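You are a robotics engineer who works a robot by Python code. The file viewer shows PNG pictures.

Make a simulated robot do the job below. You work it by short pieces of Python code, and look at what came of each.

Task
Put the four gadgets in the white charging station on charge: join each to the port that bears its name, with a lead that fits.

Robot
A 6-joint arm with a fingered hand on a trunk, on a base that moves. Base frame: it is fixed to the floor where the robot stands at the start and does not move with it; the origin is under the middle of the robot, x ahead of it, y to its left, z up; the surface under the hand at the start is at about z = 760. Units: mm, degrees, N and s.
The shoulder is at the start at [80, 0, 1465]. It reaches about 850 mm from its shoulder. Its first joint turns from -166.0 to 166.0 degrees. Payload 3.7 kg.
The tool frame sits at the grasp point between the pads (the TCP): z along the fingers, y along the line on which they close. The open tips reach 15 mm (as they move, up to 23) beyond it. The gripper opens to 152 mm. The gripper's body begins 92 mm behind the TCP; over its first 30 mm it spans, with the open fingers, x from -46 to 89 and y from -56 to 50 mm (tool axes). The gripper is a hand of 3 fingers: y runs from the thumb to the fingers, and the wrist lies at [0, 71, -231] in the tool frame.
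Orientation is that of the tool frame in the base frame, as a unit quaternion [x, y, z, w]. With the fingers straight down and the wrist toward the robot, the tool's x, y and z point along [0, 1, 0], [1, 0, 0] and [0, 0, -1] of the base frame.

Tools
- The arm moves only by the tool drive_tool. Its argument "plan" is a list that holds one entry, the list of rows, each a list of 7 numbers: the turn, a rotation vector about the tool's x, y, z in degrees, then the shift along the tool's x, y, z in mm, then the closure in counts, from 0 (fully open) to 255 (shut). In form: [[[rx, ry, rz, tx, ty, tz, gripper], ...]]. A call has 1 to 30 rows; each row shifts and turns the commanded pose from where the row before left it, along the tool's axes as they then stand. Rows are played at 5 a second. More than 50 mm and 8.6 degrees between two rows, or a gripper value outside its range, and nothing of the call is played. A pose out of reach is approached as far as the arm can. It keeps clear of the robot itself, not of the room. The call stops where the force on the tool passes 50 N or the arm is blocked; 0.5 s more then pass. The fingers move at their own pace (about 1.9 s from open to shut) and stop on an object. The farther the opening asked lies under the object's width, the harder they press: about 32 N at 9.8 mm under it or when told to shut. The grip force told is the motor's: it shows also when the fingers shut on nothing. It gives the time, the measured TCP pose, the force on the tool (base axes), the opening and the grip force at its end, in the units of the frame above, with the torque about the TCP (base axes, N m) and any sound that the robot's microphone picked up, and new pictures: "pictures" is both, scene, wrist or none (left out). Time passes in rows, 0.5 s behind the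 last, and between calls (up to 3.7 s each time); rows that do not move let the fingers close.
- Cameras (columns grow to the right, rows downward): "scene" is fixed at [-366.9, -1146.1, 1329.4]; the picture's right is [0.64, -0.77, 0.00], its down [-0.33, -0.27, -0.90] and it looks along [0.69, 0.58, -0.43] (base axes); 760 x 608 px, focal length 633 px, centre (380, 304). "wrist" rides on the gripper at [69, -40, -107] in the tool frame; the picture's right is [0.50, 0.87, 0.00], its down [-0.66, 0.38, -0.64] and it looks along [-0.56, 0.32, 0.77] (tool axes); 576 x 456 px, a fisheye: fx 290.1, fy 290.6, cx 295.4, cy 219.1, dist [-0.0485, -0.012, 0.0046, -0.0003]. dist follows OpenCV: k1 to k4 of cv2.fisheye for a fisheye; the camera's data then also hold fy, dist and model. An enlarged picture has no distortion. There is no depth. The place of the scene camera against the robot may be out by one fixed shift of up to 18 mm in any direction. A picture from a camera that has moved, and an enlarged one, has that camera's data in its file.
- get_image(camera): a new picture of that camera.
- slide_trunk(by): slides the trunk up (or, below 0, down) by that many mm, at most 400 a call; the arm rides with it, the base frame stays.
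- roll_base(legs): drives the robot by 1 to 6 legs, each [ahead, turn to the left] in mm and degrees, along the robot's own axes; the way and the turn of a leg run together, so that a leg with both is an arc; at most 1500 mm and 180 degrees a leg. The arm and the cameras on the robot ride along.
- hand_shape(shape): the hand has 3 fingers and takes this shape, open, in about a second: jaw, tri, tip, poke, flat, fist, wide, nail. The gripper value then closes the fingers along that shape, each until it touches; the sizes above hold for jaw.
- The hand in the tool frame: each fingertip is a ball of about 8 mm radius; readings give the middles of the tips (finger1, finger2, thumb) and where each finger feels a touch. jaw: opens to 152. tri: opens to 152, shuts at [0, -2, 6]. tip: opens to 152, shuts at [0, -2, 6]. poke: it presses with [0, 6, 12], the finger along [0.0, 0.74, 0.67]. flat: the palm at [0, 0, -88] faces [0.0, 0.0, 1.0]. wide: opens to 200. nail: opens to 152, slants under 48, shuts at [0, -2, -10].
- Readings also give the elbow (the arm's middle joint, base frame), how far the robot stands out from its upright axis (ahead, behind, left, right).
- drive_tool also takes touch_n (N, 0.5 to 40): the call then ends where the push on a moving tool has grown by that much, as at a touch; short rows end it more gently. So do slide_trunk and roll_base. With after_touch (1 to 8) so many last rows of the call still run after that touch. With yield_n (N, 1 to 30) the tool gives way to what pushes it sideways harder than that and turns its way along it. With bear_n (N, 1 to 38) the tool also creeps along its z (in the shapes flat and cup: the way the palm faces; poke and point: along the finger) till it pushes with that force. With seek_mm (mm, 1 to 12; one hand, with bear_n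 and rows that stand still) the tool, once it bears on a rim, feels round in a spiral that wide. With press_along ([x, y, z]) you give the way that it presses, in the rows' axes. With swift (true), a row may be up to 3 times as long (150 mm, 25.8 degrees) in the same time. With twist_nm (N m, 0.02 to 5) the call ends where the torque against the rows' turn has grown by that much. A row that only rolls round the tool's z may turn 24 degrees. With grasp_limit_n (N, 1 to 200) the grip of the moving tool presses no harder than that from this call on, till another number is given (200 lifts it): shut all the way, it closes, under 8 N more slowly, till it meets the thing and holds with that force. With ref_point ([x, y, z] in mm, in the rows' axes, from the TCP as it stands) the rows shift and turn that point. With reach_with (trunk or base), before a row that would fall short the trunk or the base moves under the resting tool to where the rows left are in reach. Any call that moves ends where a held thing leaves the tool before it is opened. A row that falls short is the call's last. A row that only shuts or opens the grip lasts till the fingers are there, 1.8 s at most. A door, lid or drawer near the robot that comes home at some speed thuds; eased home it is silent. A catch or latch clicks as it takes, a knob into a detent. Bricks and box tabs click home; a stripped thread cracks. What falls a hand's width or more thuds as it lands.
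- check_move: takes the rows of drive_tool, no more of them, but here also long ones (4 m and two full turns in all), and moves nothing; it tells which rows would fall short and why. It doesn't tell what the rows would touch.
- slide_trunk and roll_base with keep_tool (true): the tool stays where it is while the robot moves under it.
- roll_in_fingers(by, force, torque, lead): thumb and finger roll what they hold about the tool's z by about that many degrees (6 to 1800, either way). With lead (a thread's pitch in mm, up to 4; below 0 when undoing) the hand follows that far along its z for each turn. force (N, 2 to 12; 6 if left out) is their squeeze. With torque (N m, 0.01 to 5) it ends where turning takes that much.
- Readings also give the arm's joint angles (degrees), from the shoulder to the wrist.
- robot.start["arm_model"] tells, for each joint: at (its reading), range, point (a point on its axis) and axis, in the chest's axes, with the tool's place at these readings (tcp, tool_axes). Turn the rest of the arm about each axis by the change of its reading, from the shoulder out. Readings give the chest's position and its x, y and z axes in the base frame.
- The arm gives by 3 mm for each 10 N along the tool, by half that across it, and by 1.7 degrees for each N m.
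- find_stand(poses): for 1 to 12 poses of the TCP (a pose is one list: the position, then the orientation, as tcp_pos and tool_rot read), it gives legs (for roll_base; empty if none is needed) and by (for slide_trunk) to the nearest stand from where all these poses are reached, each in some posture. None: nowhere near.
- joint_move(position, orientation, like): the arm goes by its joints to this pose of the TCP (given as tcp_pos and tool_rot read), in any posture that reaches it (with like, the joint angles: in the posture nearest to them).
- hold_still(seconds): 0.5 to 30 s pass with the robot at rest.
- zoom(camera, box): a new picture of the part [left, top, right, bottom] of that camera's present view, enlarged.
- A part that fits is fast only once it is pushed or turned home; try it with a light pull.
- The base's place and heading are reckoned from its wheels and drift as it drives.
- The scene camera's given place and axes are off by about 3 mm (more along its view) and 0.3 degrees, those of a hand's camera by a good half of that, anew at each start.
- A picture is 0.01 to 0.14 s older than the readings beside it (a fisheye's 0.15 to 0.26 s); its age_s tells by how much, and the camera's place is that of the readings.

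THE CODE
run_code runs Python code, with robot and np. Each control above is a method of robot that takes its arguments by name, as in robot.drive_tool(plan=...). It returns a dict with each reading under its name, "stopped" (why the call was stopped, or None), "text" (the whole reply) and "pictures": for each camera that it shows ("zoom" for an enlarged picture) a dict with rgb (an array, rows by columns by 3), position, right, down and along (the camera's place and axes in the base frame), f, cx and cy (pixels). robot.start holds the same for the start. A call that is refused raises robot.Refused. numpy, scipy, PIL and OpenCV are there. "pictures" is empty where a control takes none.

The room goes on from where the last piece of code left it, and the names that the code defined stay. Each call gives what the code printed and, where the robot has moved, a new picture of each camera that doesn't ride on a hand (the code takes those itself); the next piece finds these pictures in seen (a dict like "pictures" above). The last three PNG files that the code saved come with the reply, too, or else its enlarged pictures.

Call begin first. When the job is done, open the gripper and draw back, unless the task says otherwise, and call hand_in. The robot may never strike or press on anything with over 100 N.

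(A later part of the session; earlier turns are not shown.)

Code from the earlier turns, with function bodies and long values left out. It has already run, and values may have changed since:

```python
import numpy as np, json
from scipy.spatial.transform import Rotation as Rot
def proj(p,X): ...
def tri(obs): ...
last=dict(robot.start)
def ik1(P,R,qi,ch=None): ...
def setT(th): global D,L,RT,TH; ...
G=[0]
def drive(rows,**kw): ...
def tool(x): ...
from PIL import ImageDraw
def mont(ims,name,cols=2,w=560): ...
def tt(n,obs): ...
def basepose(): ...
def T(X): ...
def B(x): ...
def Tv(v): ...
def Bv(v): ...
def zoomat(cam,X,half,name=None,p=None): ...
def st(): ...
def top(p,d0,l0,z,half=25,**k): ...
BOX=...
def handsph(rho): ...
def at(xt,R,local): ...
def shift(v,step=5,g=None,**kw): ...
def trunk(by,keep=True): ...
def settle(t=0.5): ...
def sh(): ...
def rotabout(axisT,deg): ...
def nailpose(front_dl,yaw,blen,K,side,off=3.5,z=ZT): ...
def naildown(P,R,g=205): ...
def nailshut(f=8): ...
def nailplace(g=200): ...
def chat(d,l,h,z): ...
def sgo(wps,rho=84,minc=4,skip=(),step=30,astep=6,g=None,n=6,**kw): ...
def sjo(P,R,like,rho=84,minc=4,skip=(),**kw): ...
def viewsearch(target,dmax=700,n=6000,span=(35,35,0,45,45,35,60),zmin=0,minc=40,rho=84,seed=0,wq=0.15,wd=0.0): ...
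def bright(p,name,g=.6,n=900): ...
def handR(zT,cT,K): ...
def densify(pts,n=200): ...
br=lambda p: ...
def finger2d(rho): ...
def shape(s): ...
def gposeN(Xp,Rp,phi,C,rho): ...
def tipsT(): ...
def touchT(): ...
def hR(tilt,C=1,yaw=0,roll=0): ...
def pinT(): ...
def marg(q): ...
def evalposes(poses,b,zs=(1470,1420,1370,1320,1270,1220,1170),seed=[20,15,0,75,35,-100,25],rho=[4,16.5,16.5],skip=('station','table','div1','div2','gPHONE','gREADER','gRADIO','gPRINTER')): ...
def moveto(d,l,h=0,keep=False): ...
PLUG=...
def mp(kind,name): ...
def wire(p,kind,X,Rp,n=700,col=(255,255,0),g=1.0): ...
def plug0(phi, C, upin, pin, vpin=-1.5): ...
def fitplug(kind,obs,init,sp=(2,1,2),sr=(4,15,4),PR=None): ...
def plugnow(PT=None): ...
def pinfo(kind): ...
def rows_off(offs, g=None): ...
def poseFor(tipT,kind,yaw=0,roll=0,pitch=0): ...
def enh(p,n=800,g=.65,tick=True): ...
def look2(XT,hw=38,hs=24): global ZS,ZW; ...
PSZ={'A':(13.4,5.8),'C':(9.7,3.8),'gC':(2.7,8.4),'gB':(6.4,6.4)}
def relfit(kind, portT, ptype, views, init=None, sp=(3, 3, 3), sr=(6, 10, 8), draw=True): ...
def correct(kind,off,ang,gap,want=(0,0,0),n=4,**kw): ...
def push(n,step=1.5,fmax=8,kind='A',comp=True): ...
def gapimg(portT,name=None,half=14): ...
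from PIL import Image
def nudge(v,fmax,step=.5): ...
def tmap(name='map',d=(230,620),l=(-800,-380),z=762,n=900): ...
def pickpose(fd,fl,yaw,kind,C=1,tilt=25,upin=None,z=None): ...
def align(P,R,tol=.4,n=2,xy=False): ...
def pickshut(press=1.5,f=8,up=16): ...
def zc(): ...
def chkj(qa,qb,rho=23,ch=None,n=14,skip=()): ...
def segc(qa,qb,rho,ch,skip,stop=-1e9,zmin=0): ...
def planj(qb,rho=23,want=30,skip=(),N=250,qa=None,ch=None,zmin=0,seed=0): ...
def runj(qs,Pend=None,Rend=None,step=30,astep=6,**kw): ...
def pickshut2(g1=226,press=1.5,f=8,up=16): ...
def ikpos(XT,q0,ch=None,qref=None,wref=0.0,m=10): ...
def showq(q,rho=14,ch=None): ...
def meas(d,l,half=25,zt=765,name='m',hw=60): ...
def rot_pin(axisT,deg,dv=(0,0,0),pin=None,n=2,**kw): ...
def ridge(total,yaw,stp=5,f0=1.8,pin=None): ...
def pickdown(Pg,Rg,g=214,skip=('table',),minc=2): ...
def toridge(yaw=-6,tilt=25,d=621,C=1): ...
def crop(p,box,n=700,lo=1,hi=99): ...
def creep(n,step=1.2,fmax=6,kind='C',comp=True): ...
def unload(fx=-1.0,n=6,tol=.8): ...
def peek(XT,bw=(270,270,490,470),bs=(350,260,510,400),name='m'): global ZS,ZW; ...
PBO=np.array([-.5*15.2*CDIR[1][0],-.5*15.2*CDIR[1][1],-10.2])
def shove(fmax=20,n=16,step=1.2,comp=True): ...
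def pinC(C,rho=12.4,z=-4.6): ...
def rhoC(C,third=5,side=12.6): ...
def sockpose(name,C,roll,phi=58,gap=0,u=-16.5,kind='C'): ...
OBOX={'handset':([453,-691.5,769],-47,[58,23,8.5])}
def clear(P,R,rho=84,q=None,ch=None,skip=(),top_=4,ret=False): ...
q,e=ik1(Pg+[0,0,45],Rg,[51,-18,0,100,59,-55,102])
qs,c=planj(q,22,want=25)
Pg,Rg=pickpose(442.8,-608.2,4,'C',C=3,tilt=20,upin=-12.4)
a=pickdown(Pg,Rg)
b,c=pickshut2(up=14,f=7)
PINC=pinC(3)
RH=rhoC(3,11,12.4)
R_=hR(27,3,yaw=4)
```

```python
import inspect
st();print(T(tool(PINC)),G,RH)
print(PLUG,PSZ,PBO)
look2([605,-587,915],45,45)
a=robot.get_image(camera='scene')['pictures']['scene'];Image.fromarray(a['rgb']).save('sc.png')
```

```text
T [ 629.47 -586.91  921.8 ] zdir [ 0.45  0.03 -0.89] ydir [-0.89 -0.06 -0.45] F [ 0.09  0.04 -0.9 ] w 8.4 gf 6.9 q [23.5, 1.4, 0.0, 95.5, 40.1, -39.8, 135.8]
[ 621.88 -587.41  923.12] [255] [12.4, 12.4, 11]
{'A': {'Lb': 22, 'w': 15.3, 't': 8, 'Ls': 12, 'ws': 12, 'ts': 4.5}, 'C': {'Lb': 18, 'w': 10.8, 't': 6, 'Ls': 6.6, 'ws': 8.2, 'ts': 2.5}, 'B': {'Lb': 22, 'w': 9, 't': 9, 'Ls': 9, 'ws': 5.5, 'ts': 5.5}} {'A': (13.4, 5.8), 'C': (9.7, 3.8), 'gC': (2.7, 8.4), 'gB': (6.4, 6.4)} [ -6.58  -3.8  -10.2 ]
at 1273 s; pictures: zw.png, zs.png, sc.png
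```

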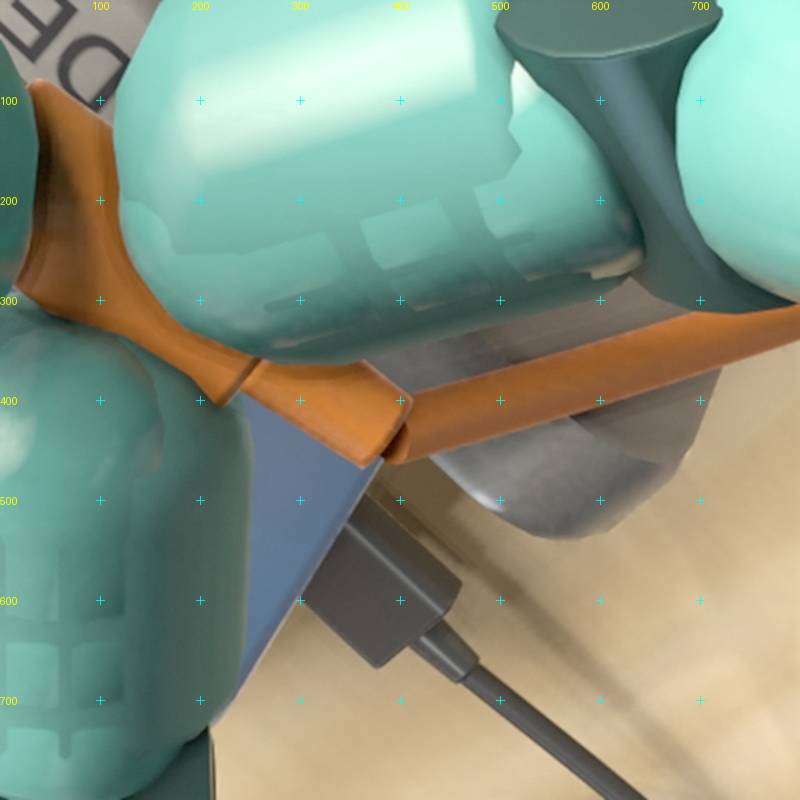

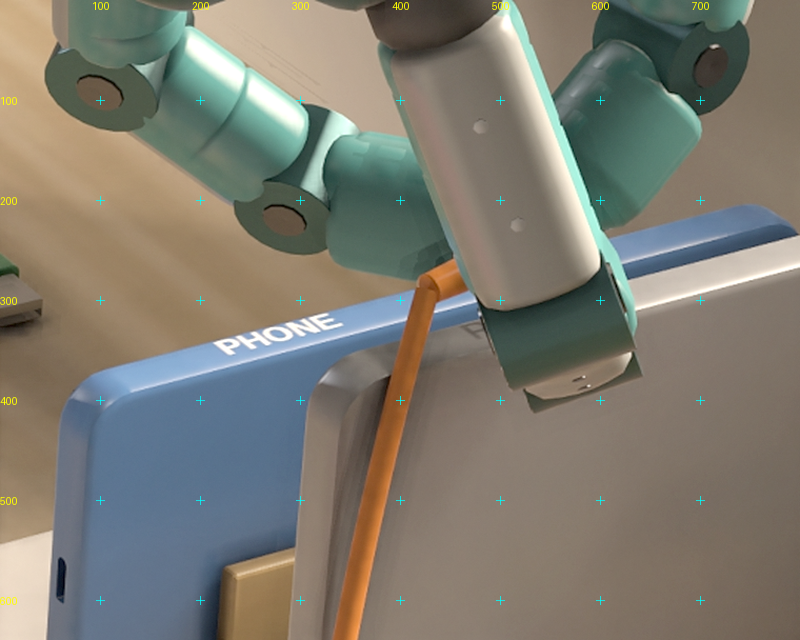

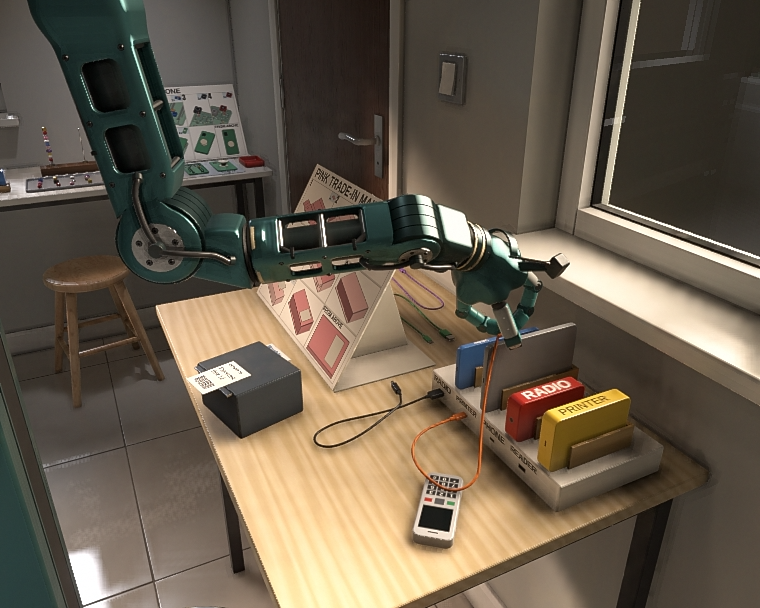

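```python
settle();print(Tv(last['mean force']))
shift([0,0,-14],step=.7,touch_n=1.2);settle();sh();print('pinch',T(tool(PINC)))
look2([612,-587,915],45,30)
```

```text
[-0.53 -0.36 -0.28]
STOP: stopped in row 16: the force on the tool changed by as much as was asked; the commanded pose now lies on the row's line, as far along as the tool got []
T [ 628.03 -587.12  911.2 ] F [-0.04  0.1   0.19] w 8.5 gf 7.0 tips [[11.1, 5.7, -10.4], [-10.6, 5.5, -9.9], [0.4, -11.3, -10.1]] touch [[5.1, 6.7, -6.4], [-4.1, 7.9, -5.2], [3.1, -5.6, -3.0]]
pinch [ 620.44 -587.61  912.52]
at 1278 s; pictures: scene, zw.png, zs.png
```

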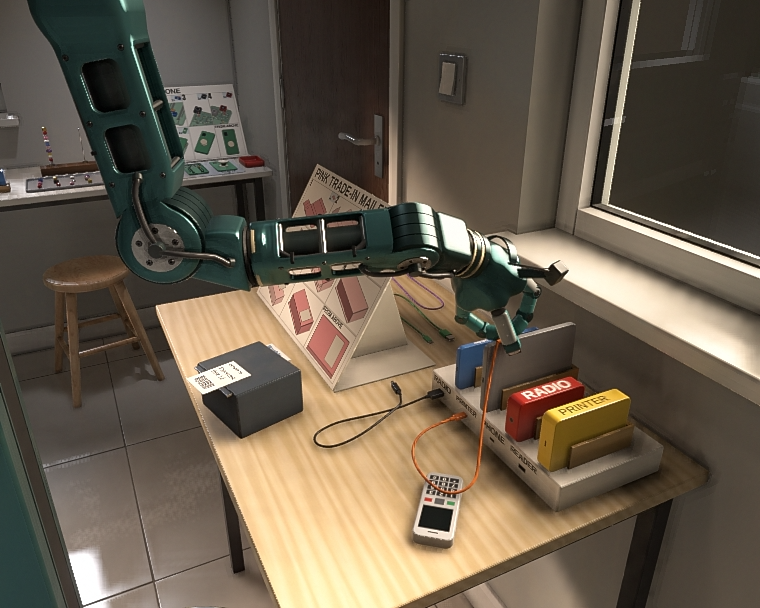

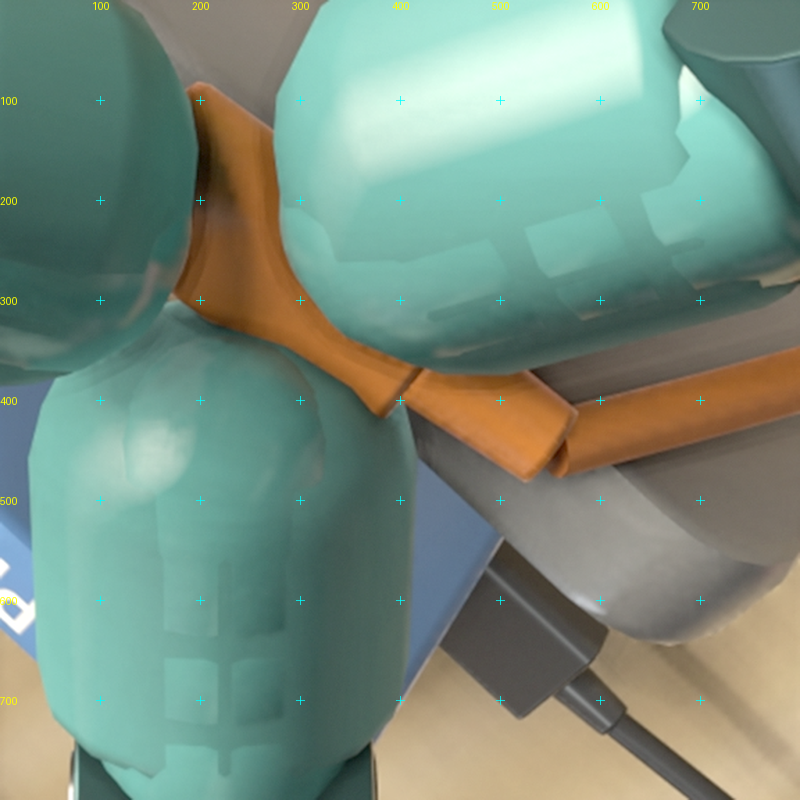

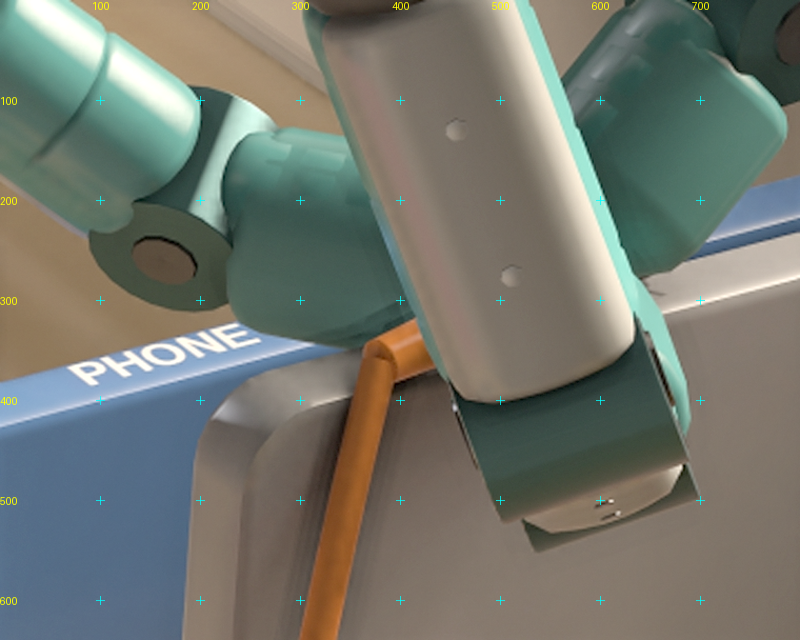

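```python
for i in range(4):
    F=nudge([0,0,-.7],5)
    if F[2]>2.2: break
sh();print('pinch',T(tool(PINC)))
look2([620,-587,912],45,30)
```

```text
[ 628.03 -587.12  911.2 ] F [ 0.13 -0.03  0.58] w 8.5 gf 7.1 [array([ 619.15, -592.8 ,  914.39]), array([ 617.87, -584.57,  911.43]), array([ 631.98, -590.26,  917.12])] None [] []
[ 627.93 -587.16  911.  ] F [0.02 0.34 2.23] w 8.4 gf 7.0 [array([ 618.85, -592.62,  913.44]), array([ 618.65, -584.12,  911.  ]), array([ 632.55, -588.96,  916.75])] None [] []
T [ 627.93 -587.16  911.  ] F [0.02 0.34 2.23] w 8.4 gf 7.0 tips [[11.1, 5.7, -10.4], [-10.6, 5.5, -9.9], [0.4, -11.3, -10.1]] touch [[4.9, 7.3, -6.4], [-3.6, 8.1, -4.1], [2.1, -6.6, -3.1]]
pinch [ 620.34 -587.62  912.31]
at 1281 s; pictures: scene, zw.png, zs.png
```

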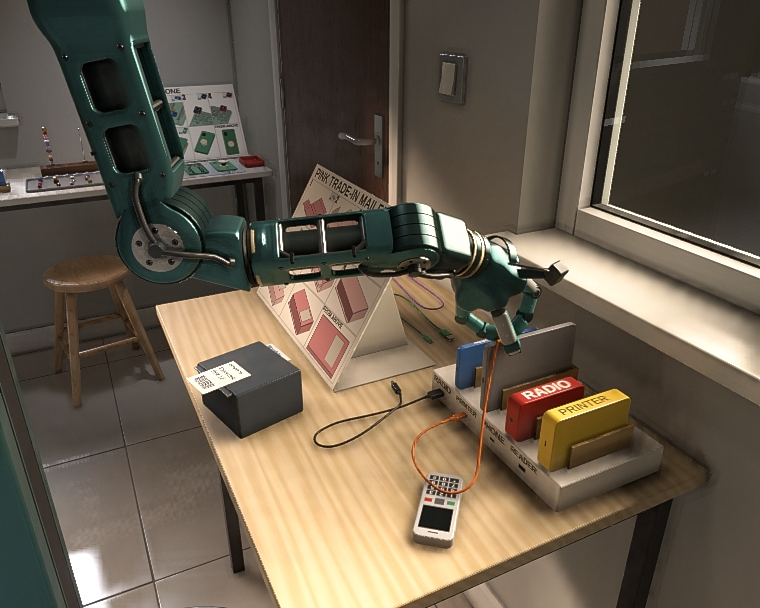

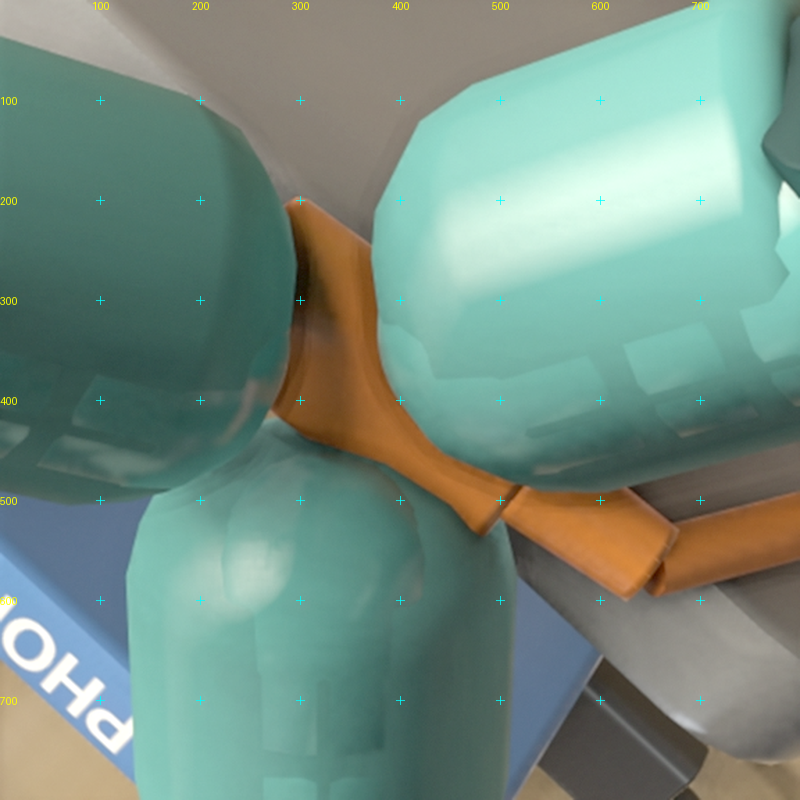

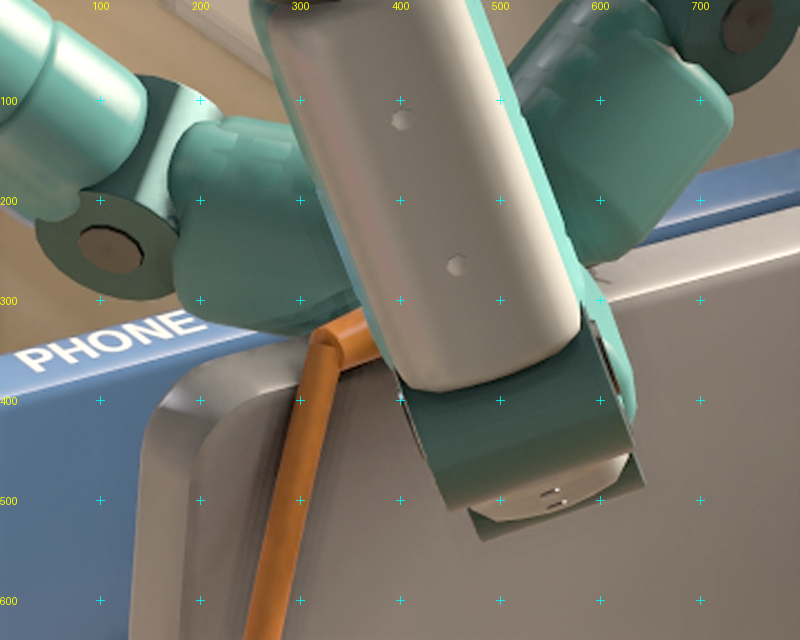

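```python
print(tipsT())
PLG=plug0(20,3,-12.4,PINC,-1.5)
X,Rp=plugnow();print(T(X),Rot.from_matrix(RT.T@Rp).as_euler('ZYX',degrees=True))
def lines(p,I,segs,col=(255,0,0)):
    dr=ImageDraw.Draw(I);k=I.width/p['rgb'].shape[1]
    for a,b in segs: dr.line([tuple(proj(p,B(a))*k),tuple(proj(p,B(b))*k)],fill=col)
    return I
ZW=zoomat('wrist',B([618,-587,912]),70)
segs=[([600,l,909.5],[660,l,909.5]) for l in(-587.5-4.2,-587.5+4.2)]
I=lines(ZW,wire(ZW,'C',X,Rp,n=900,g=.8),segs);I.save('m.png')
print(T(ZW['position']))
```

```text
[[ 618.86 -598.82  917.75]
 [ 617.93 -577.14  917.33]
 [ 633.48 -587.18  925.11]]
[ 632.45 -586.87  915.27] [ 3.55 -6.78 -0.15]
[ 619.21 -660.18 1031.03]
at 1281 s; pictures: m.png
```

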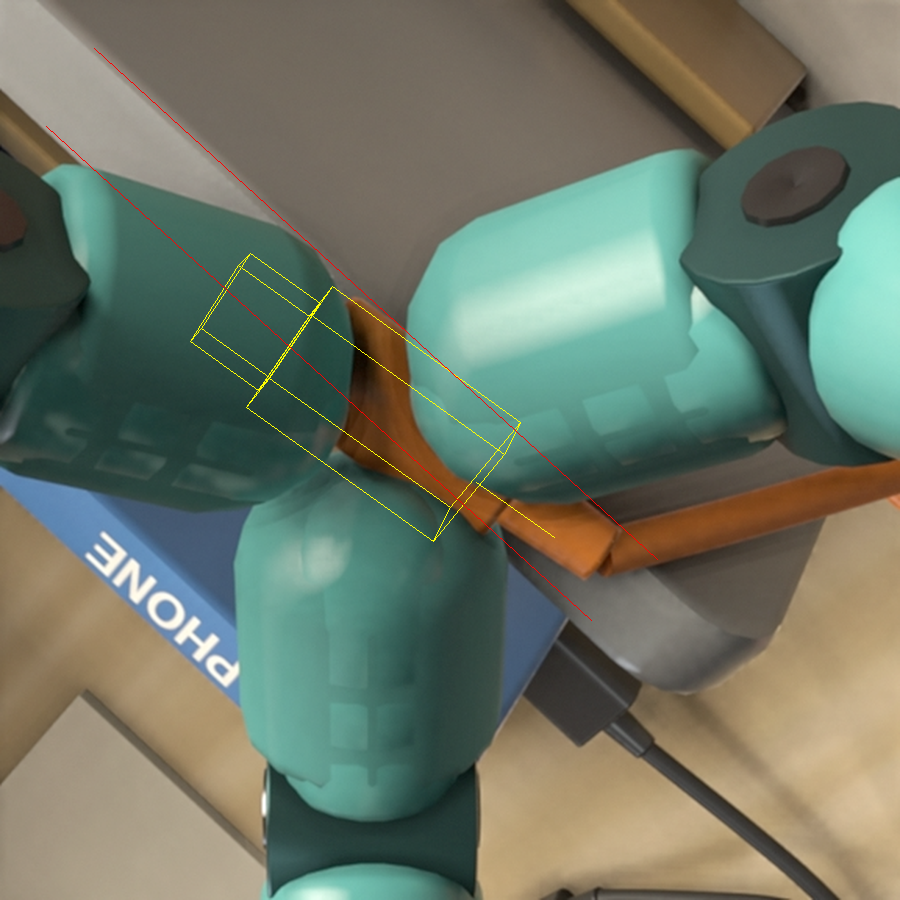

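```python
x=T(tool(PINC));q=np.array(last['joint angles'])
for t in (27,35,45,55,65,72):
    R_=hR(t,3,yaw=4);P_=at(x,R_,PINC);q,e=ik1(P_,R_,q);print(t,q.round(0),round(e,1),clear(P_,R_,RH,q))
drive([[0,0,0,0,0,0,255]],grasp_limit_n=2);settle();sh()
ridge(20,4,f0=3)
ZW=zoomat('wrist',tool(PINC),60);ZS=zoomat('scene',tool(PINC),30);mont([enh(ZW),enh(ZS)],'m',w=700)
```

```text
27 [ 24.   1.   0.  93.  43. -39. 133.] 0.0 [(-2.1, 'gREADER', 'f2.0.0.0'), (46.8, 'gRADIO', 'f1.0.1.0'), (47.5, 'gPHONE', 'f2.0.1.0'), (73.6, 'div2', 'f1.0.0.0')]
35 [ 26.  -2.   0.  91.  62. -33. 114.] 0.0 [(-2.4, 'gREADER', 'f2.0.0.0'), (44.7, 'gRADIO', 'f1.0.1.0'), (45.8, 'gPHONE', 'f2.0.1.0'), (73.2, 'div2', 'f1.0.0.0')]
45 [ 28.  -4.   0.  86.  93. -32.  84.] 0.0 [(-2.7, 'gREADER', 'f2.0.0.0'), (42.0, 'gRADIO', 'f1.0.1.0'), (43.0, 'gPHONE', 'f2.1.0.3'), (71.9, 'div2', 'f2.0.0.7')]
55 [ 30.  -4.   0.  78. 119. -40.  57.] 0.0 [(-3.1, 'gREADER', 'f2.0.0.0'), (38.2, 'gRADIO', 'f1.1.0.3'), (39.0, 'gPHONE', 'f2.1.0.3'), (68.8, 'gPRINTER', 'f1.1.1.0')]
65 [ 32.  -1.   0.  65. 136. -54.  40.] 0.0 [(-3.5, 'gREADER', 'f2.0.0.0'), (32.4, 'gRADIO', 'f1.1.0.7'), (33.7, 'gPHONE', 'f2.1.0.7'), (65.0, 'gPRINTER', 'f1.1.1.0')]
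72 [ 32.   2.   0.  53. 144. -66.  32.] 0.0 [(-3.7, 'gREADER', 'f2.0.0.0'), (27.7, 'gRADIO', 'f1.1.0.7'), (29.8, 'gPHONE', 'f2.1.0.7'), (62.7, 'gPRINTER', 'f1.1.1.0')]
T [ 627.84 -587.2   911.  ] F [ 0.38 -0.24  2.44] w 9.0 gf 1.8 tips [[10.8, 6.9, -10.3], [-10.6, 5.5, -9.9], [0.0, -10.7, -11.4]] touch [[5.4, 7.6, -6.8], [-3.9, 7.7, -3.9], None]
32 [ 620.59 -587.19  912.24] F [-0.36  0.16  3.32] 8.7 1.6 [[4.8, 7.3, -7.0], [-5.1, 8.0, -3.7], [2.9, -5.9, -3.3]]
STOP: stopped in row 2: the held thing left the tool; the commanded pose is now the measured one []
35 [ 620.8  -587.99  913.47] F [-0.02  0.1   1.33] 8.7 2.3 [[5.3, 7.3, -7.0], [-5.3, 7.5, -5.1], None]
40 [ 619.69 -588.14  913.5 ] F [ 0.3  -0.16  3.52] 8.7 1.7 [[5.0, 8.2, -6.9], [-4.7, 7.9, -5.2], None]
45 [ 619.88 -587.45  913.76] F [0.26 0.12 3.  ] 8.7 2.5 [[4.9, 6.5, -7.0], [-3.9, 8.0, -5.5], None]
at 1291 s; pictures: scene, m.png
```

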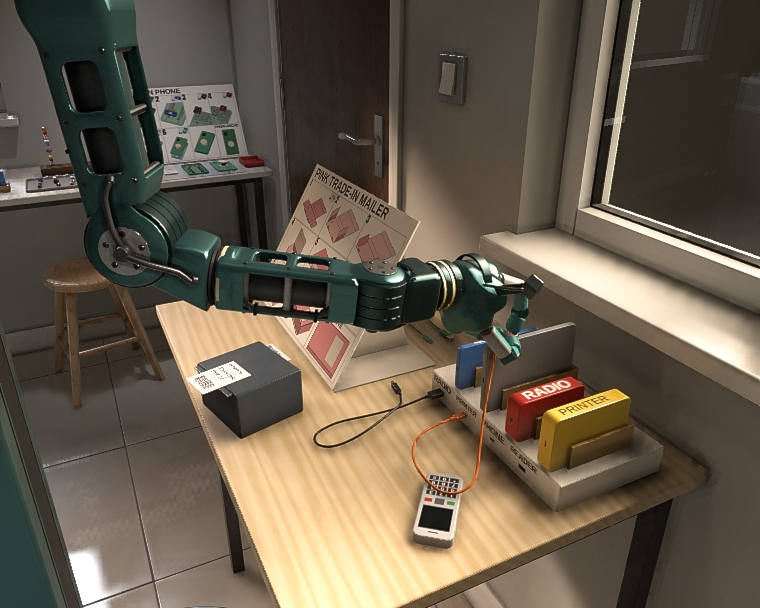

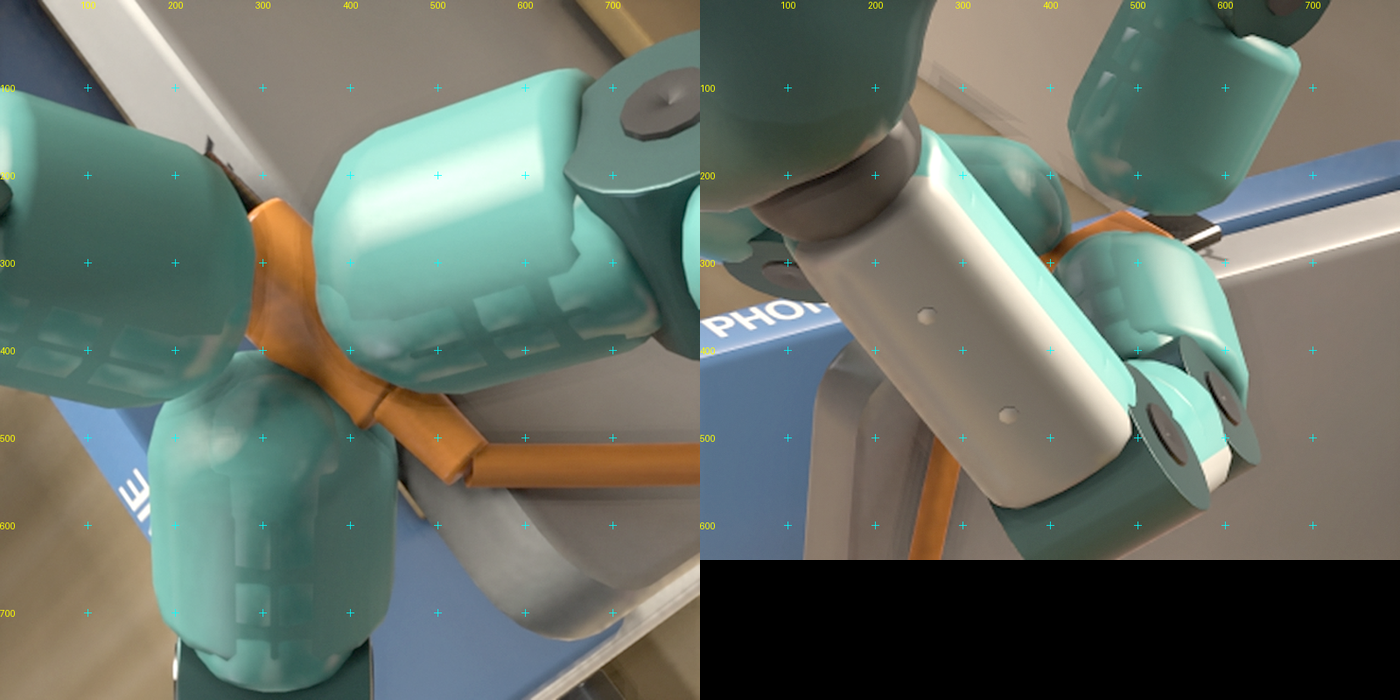

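```python
ridge(25,4,f0=4)
ZW=zoomat('wrist',tool(PINC),60);ZS=zoomat('scene',tool(PINC),30);mont([enh(ZW),enh(ZS)],'m',w=700);print(tipsT())
```

```text
50 [ 620.36 -586.97  913.35] F [ 0.2  -0.24  3.04] 8.7 2.3 [[4.9, 6.8, -6.4], [-4.9, 8.2, -6.1], None]
55 [ 621.7  -586.87  913.03] F [-0.31 -0.06  3.29] 8.7 2.1 [[4.7, 7.5, -8.3], [-5.8, 6.5, -8.3], None]
60 [ 621.58 -586.8   913.82] F [-0.03 -0.77  4.95] 8.8 2.1 [[4.7, 8.0, -7.2], [-4.4, 7.5, -7.8], None]
65 [ 620.24 -586.75  913.08] F [-0.64 -0.41  5.03] 8.8 2.5 [[4.8, 7.6, -7.6], [-4.6, 8.8, -8.2], None]
70 [ 620.22 -588.88  914.62] F [-0.16 -0.2   3.6 ] 8.7 2.1 [[5.9, 7.8, -7.9], [-5.4, 7.9, -8.6], None]
[[ 615.41 -600.7   916.08]
 [ 614.15 -578.44  916.97]
 [ 619.67 -589.12  932.88]]
at 1305 s; pictures: scene, m.png
```

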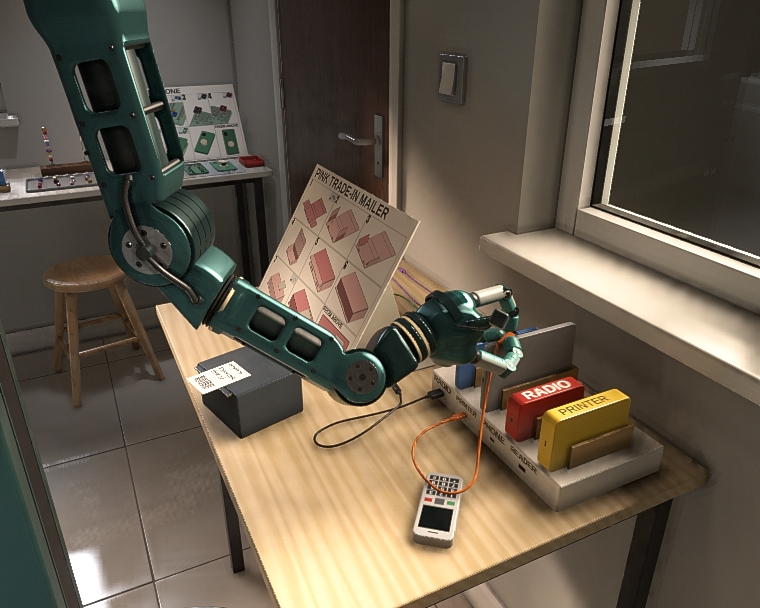

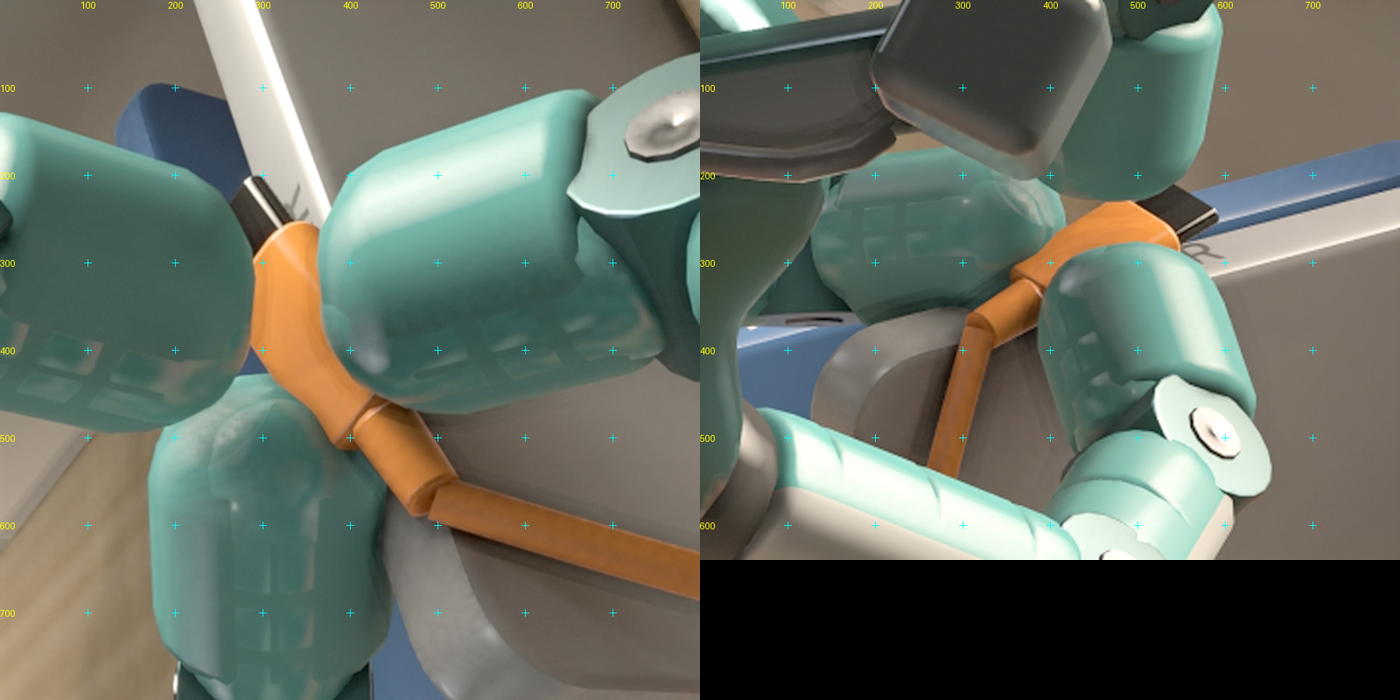

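```python
drive([[0,0,0,0,0,0,255]]*3,grasp_limit_n=10);settle();sh()
shift([0,0,18],step=2);settle();sh()
look2(T(tool(PINC))+[6,0,2],45,24)
```

```text
T [ 626.63 -588.4   918.8 ] F [ 0.03 -0.36  3.88] w 7.5 gf 9.9 tips [[11.4, 6.7, -10.5], [-10.1, 6.1, -11.4], [-0.1, -6.5, -14.0]] touch [[5.7, 6.9, -6.2], [-5.9, 6.9, -5.8], None]
T [ 626.39 -586.64  934.8 ] F [-0.08 -0.28  0.15] w 7.1 gf 10.1 tips [[11.7, 6.2, -10.1], [-10.1, 6.1, -11.4], [-0.1, -6.5, -14.0]] touch [[5.3, 7.4, -6.8], [-3.8, 6.9, -8.4], None]
at 1315 s; pictures: scene, zw.png, zs.png
```

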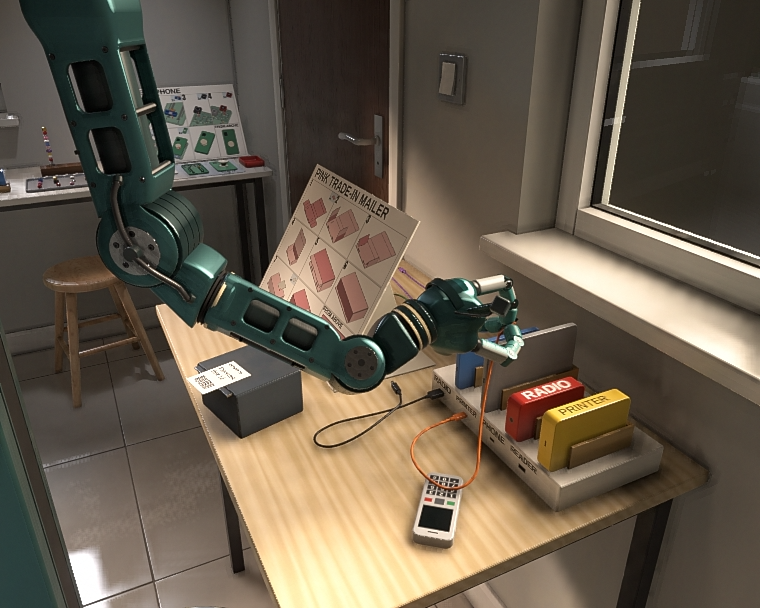

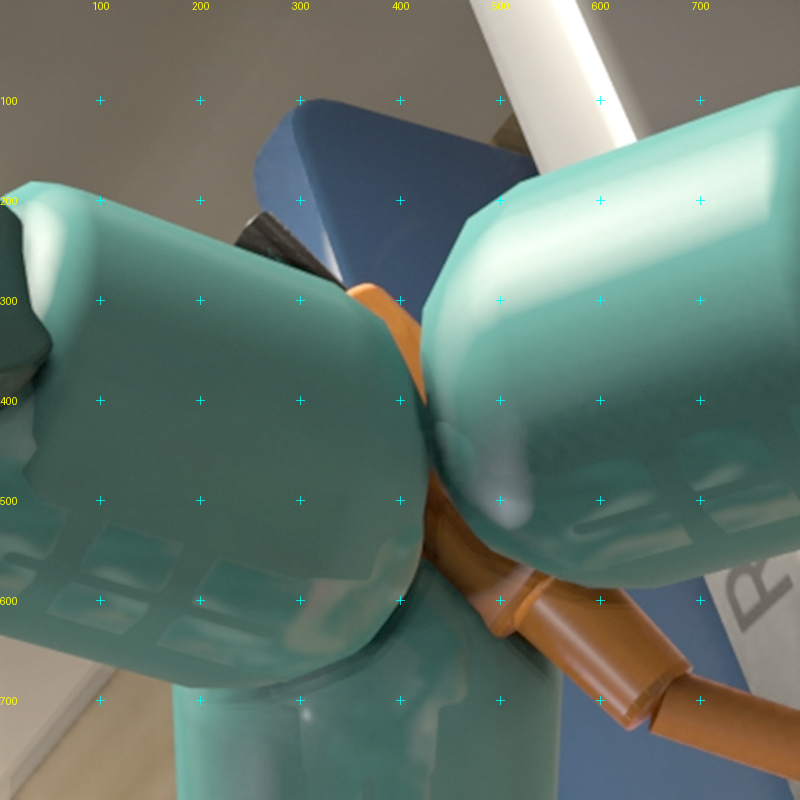

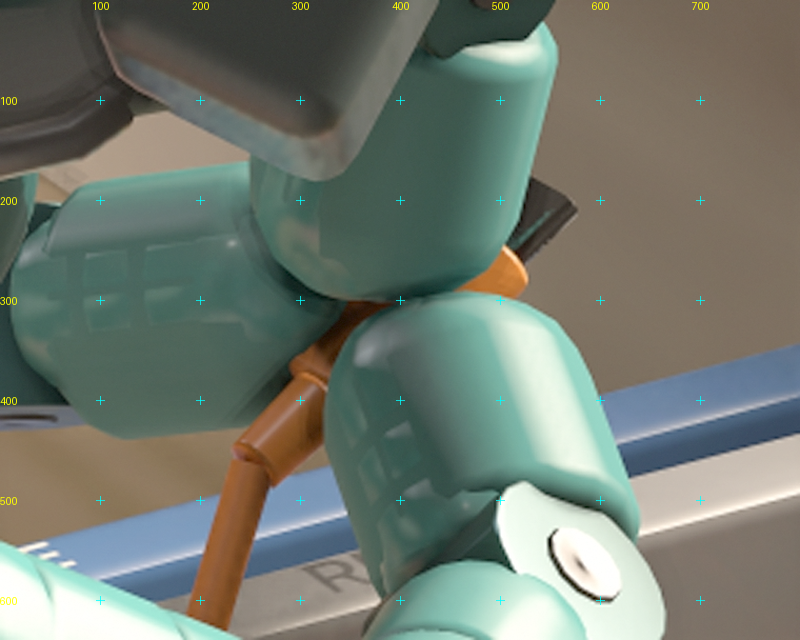

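```python
print('tip corner',T(tri([(ZW,(265,213)),(ZS,(577,210))])) if False else '')
```

```text
tip corner
at 1315 s; pictures: none, as the robot has not moved
```

```python
kw_=ZW['rgb'].shape[1]/800;ks_=ZS['rgb'].shape[1]/800
a=tt('tip r',[(ZW,266*kw_,214*kw_),(ZS,574*ks_,207*ks_)])
b=tt('relief',[(ZW,660*kw_,698*kw_),(ZS,254*ks_,466*ks_)])
c=tt('bf r',[(ZW,372*kw_,287*kw_),(ZS,520*ks_,265*ks_)])
print(a-b,np.linalg.norm(a-b))
PLG=fitplug('C',[(ZW,kw_,{'tip_tr':(262,213),'relief':(660,698),'relief0':(537,600)}),(ZS,ks_,{'tip_tr':(572,203),'tip_br':(578,214),'relief':(254,466),'relief0':(312,390)})],plug0(42,3,-10,PINC,.5),sp=(3,2,3),sr=(8,15,6))
pinfo('C');X,Rp=plugnow();mont([wire(ZW,'C',X,Rp,g=.7),wire(ZS,'C',X,Rp,g=.7)],'m',w=700)
```

```text
tip r [ 644.09 -584.49  935.7 ] [1.55, 1.55]
relief [ 604.01 -594.06  927.49] [1.75, 1.75]
bf r [ 632.04 -591.65  936.4 ] [1.96, 1.96]
[40.09  9.57  8.2 ] 42.02226278949824
fit [ 1.66 -4.69  5.69  9.06 -9.08 -2.71] res 43.449595470756435 phi 33.10044919585166
tip [ 633.41 -591.24  944.55] yaw,pitch,roll [ 0.01 37.01 11.75]
at 1315 s; pictures: m.png
```

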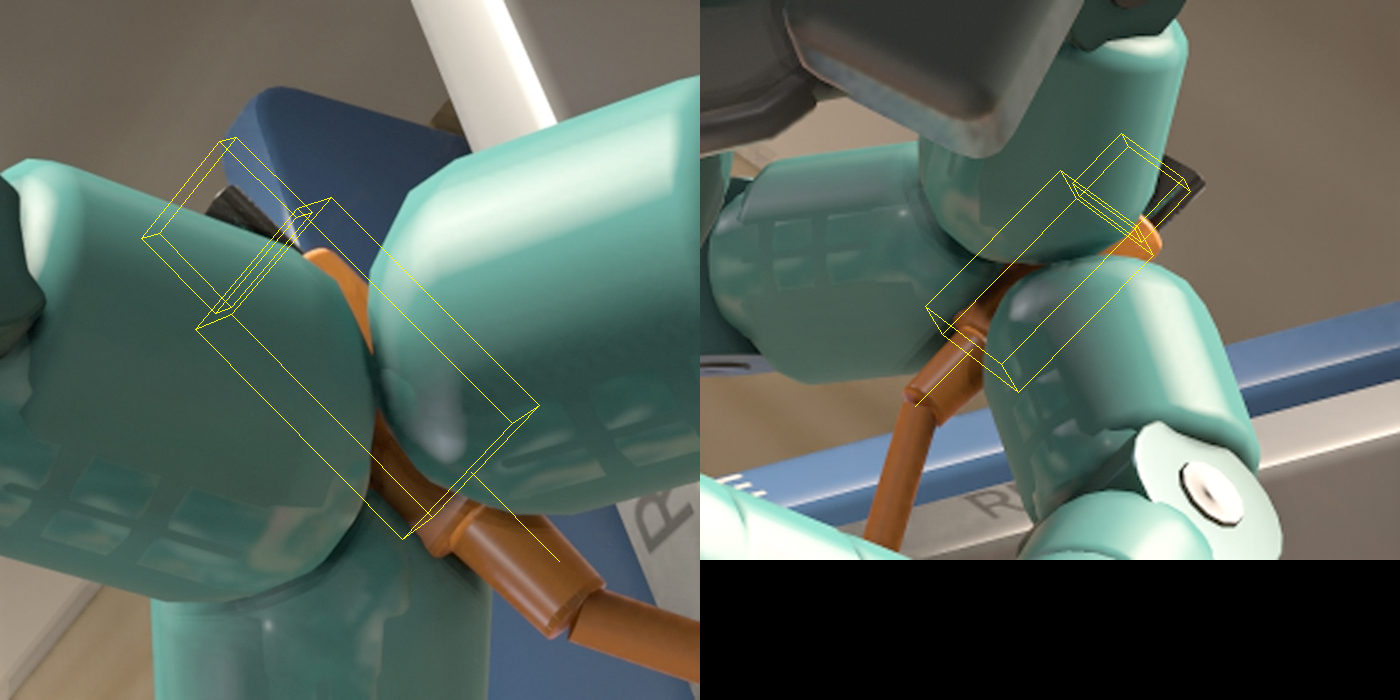

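```python
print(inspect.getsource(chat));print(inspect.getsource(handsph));print(BOX,OBOX)
for phi in (38,42,46,50,54,58,64,70):
    for gap in (2,-6.6):
        P_,R_=sockpose('PRINTER',3,-90,phi,gap,u=-10)
        q,e=ik1(P_,R_,np.array([47,-2,0,69,106,-58,-28.]),chat(1320))
        print(phi,gap,q.round(0),round(e,1),clear(P_,R_,rhoC(3,6.5,12.6),q,chat(1320)))
```

```text
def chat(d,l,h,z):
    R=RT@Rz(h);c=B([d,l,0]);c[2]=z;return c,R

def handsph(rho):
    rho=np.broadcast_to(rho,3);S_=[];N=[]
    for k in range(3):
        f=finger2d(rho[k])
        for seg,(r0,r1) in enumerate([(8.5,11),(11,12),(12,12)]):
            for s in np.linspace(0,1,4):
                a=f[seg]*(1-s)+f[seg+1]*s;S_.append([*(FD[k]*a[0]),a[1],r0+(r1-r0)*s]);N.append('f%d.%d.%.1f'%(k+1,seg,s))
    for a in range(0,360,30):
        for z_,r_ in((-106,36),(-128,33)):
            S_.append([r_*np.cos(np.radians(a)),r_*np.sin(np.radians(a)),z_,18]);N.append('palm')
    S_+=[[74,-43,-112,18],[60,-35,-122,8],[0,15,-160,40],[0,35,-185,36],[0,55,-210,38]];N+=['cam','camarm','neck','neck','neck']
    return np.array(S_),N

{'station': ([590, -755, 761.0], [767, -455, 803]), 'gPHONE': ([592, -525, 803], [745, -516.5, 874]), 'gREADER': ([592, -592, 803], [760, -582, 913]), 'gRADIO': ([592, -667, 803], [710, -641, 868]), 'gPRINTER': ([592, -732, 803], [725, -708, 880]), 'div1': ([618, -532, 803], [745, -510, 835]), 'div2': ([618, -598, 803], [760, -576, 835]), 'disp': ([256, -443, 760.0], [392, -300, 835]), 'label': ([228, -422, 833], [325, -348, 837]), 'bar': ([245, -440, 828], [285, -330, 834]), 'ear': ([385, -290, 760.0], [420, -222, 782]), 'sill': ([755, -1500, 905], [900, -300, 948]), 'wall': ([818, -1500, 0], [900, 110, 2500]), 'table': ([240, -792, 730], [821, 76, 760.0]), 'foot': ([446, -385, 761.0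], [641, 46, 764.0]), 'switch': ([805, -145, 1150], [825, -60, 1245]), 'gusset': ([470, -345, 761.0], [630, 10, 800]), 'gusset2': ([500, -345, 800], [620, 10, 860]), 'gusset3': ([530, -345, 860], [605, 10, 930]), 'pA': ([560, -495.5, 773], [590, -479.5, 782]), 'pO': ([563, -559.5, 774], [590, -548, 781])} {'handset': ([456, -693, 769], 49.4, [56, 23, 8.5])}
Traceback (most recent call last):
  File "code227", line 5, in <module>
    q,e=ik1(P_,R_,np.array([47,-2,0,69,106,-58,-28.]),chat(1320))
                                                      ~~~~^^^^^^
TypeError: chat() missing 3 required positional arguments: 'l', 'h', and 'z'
at 1315 s; pictures: none, as the robot has not moved
```

```python
print(basepose()); cp=T(last['chest position']); print(cp)
CH=lambda z:(np.array([*last['chest position'][:2],z]),np.array([last['chest x'],last['chest y'],last['chest z']]).T) if 'chest x' in last else None
print([k for k in last if 'chest' in k])
```

```text
(np.float64(99.0298311861195), np.float64(-477.06498274163386), np.float64(0.30000000000000426))
[  98.32 -476.94 1438.1 ]
['chest position', 'chest axes']
at 1315 s; pictures: none, as the robot has not moved
```

```python
CH=lambda z:chat(cp[0],cp[1],.3,z)
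for phi in (38,42,46,50,54,58,64,70):
    for gap in (2,-6.6):
        P_,R_=sockpose('PRINTER',3,-90,phi,gap,u=-13)
        q,e=ik1(P_,R_,np.array([47,-2,0,69,106,-58,-28.]),CH(1320))
        print(phi,gap,q.round(0),round(e,1),clear(P_,R_,rhoC(3,6.5,12.6),q,CH(1320)))
```

```text
38 2 [ 28.  -5.   0.  71. 145. -28. -58.] 0.0 [(-12.7, 'gRADIO', 'f3.1.1.0'), (0.1, 'gPRINTER', 'f3.0.0.3'), (13.3, 'handset', 'f2.2.0.7'), (19.0, 'table', 'f2.1.1.0')]
38 -6.6 [ 27.  -4.   0.  70. 147. -28. -60.] 0.0 [(-20.2, 'gRADIO', 'f3.1.1.0'), (-5.3, 'gPRINTER', 'f3.0.0.0'), (14.7, 'station', 'f2.0.0.7'), (15.7, 'handset', 'palm')]
42 2 [ 32.  -5.   0.  71. 133. -33. -48.] 0.0 [(-7.7, 'gRADIO', 'f3.1.0.7'), (1.5, 'gPRINTER', 'f3.0.0.3'), (13.3, 'handset', 'palm'), (19.0, 'table', 'f2.1.1.0')]
42 -6.6 [ 31.  -4.   0.  70. 134. -32. -49.] 0.0 [(-16.3, 'gRADIO', 'f3.1.0.7'), (-4.6, 'gPRINTER', 'f3.0.0.0'), (13.8, 'handset', 'palm'), (14.8, 'station', 'f2.0.0.7')]
46 2 [ 36.  -5.   0.  71. 123. -39. -40.] 0.0 [(-3.6, 'gRADIO', 'f3.1.0.7'), (2.9, 'gPRINTER', 'f3.0.0.3'), (10.7, 'handset', 'palm'), (19.0, 'table', 'f2.1.1.0')]
46 -6.6 [ 35.  -4.   0.  70. 124. -38. -41.] 0.0 [(-12.2, 'gRADIO', 'f3.1.0.7'), (-3.9, 'gPRINTER', 'f3.0.0.0'), (13.3, 'handset', 'palm'), (14.9, 'station', 'f2.0.0.7')]
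50 2 [ 40.  -4.   0.  71. 116. -45. -35.] 0.0 [(0.5, 'gRADIO', 'f3.1.0.3'), (4.3, 'gPRINTER', 'f3.0.0.3'), (8.8, 'handset', 'palm'), (19.0, 'table', 'f2.1.1.0')]
50 -6.6 [ 39.  -3.   0.  69. 117. -44. -35.] 0.0 [(-8.1, 'gRADIO', 'f3.1.0.7'), (-3.1, 'gPRINTER', 'f3.0.0.0'), (10.2, 'handset', 'palm'), (14.9, 'station', 'f2.0.0.7')]
54 2 [ 44.  -3.   0.  70. 110. -52. -31.] 0.0 [(3.0, 'gRADIO', 'f3.1.0.3'), (5.7, 'gPRINTER', 'f3.0.0.3'), (8.5, 'handset', 'palm'), (19.0, 'table', 'f2.1.1.0')]
54 -6.6 [ 42.  -2.   0.  68. 111. -50. -32.] 0.0 [(-4.0, 'gRADIO', 'f3.1.0.3'), (-2.3, 'gPRINTER', 'f3.0.0.0'), (8.7, 'handset', 'palm'), (14.9, 'station', 'f2.0.0.7')]
58 2 [ 47.  -2.   0.  68. 106. -58. -28.] 0.0 [(5.9, 'gRADIO', 'f3.1.0.3'), (7.1, 'gPRINTER', 'f3.0.0.0'), (8.5, 'handset', 'palm'), (19.0, 'table', 'f2.1.1.0')]
58 -6.6 [ 45.  -1.   0.  67. 107. -57. -29.] 0.0 [(-1.9, 'gRADIO', 'f3.1.0.3'), (-1.5, 'gPRINTER', 'f3.0.0.0'), (8.5, 'handset', 'palm'), (14.8, 'station', 'f2.0.0.7')]
64 2 [ 51.   0.   0.  65. 101. -67. -26.] 0.0 [(8.3, 'gPRINTER', 'f3.0.0.0'), (8.5, 'handset', 'palm'), (10.7, 'gRADIO', 'f3.1.0.3'), (19.0, 'table', 'f2.1.1.0')]
64 -6.6 [ 50.   1.   0.  64. 102. -66. -27.] 0.0 [(-0.2, 'gPRINTER', 'f3.0.0.0'), (2.4, 'gRADIO', 'f3.1.0.3'), (8.5, 'handset', 'palm'), (14.6, 'station', 'f2.0.0.7')]
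70 2 [ 55.   4.   0.  62.  97. -76. -26.] 0.0 [(8.5, 'handset', 'palm'), (9.7, 'gPRINTER', 'f3.0.0.0'), (15.2, 'gRADIO', 'f3.0.1.0'), (19.0, 'table', 'f2.1.1.0')]
70 -6.6 [ 53.   5.   0.  60.  97. -75. -26.] 0.0 [(1.1, 'gPRINTER', 'f3.0.0.0'), (7.2, 'gRADIO', 'f3.1.0.3'), (8.5, 'handset', 'palm'), (14.3, 'station', 'f2.0.1.0')]
at 1315 s; pictures: none, as the robot has not moved
```

```python
for z in (1438,1390,1340):
  for t in (70,78,85):
    R_=hR(t,3,yaw=4);P_=at([620,-587,914],R_,PINC);q,e=ik1(P_,R_,np.array(last['joint angles']),CH(z));print(z,t,q.round(0),round(e,1),clear(P_,R_,RH,q,CH(z),skip=('gREADER',)))
```

```text
1438 70 [ 32.   1.   0.  58. 142. -62.  34.] 0.0 [(30.9, 'gRADIO', 'f1.1.0.7'), (32.0, 'gPHONE', 'f2.1.0.7'), (64.5, 'gPRINTER', 'f1.1.1.0'), (66.7, 'div2', 'f1.0.1.0')]
1438 78 [ 32.   7.   0.  39. 149. -79.  25.] 0.0 [(25.6, 'gRADIO', 'f1.1.1.0'), (27.5, 'gPHONE', 'f2.1.0.7'), (62.1, 'gPRINTER', 'f1.1.1.0'), (64.4, 'div2', 'f1.0.1.0')]
1438 85 [ 31.  18.   0.  13. 152. -97.  17.] 9.9 [(19.6, 'gRADIO', 'f1.1.1.0'), (22.9, 'gPHONE', 'f2.1.1.0'), (60.3, 'gPRINTER', 'f1.1.1.0'), (62.4, 'div2', 'f1.0.1.0')]
1390 70 [ 32.  -5.   0.  76. 136. -52.  44.] 0.0 [(30.9, 'gRADIO', 'f1.1.0.7'), (32.0, 'gPHONE', 'f2.1.0.7'), (64.5, 'gPRINTER', 'f1.1.1.0'), (66.7, 'div2', 'f1.0.1.0')]
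1390 78 [ 32.  -1.   0.  64. 146. -65.  35.] 0.0 [(25.6, 'gRADIO', 'f1.1.1.0'), (27.5, 'gPHONE', 'f2.1.0.7'), (62.1, 'gPRINTER', 'f1.1.1.0'), (64.4, 'div2', 'f1.0.1.0')]
1390 85 [ 31.   3.   0.  51. 151. -78.  28.] 0.0 [(19.6, 'gRADIO', 'f1.1.1.0'), (22.9, 'gPHONE', 'f2.1.1.0'), (60.3, 'gPRINTER', 'f1.1.1.0'), (61.4, 'table', 'fore')]
1340 70 [ 32.  -8.   0.  91. 128. -44.  56.] 0.0 [(30.9, 'gRADIO', 'f1.1.0.7'), (32.0, 'gPHONE', 'f2.1.0.7'), (64.5, 'gPRINTER', 'f1.1.1.0'), (66.7, 'div2', 'f1.0.1.0')]
1340 78 [ 32.  -6.   0.  82. 141. -55.  44.] 0.0 [(25.6, 'gRADIO', 'f1.1.1.0'), (27.5, 'gPHONE', 'f2.1.0.7'), (62.1, 'gPRINTER', 'f1.1.1.0'), (64.4, 'div2', 'f1.0.1.0')]
1340 85 [ 31.  -3.   0.  72. 149. -65.  36.] 0.0 [(19.6, 'gRADIO', 'f1.1.1.0'), (22.9, 'gPHONE', 'f2.1.1.0'), (60.3, 'gPRINTER', 'f1.1.1.0'), (61.4, 'table', 'fore')]
at 1315 s; pictures: none, as the robot has not moved
```

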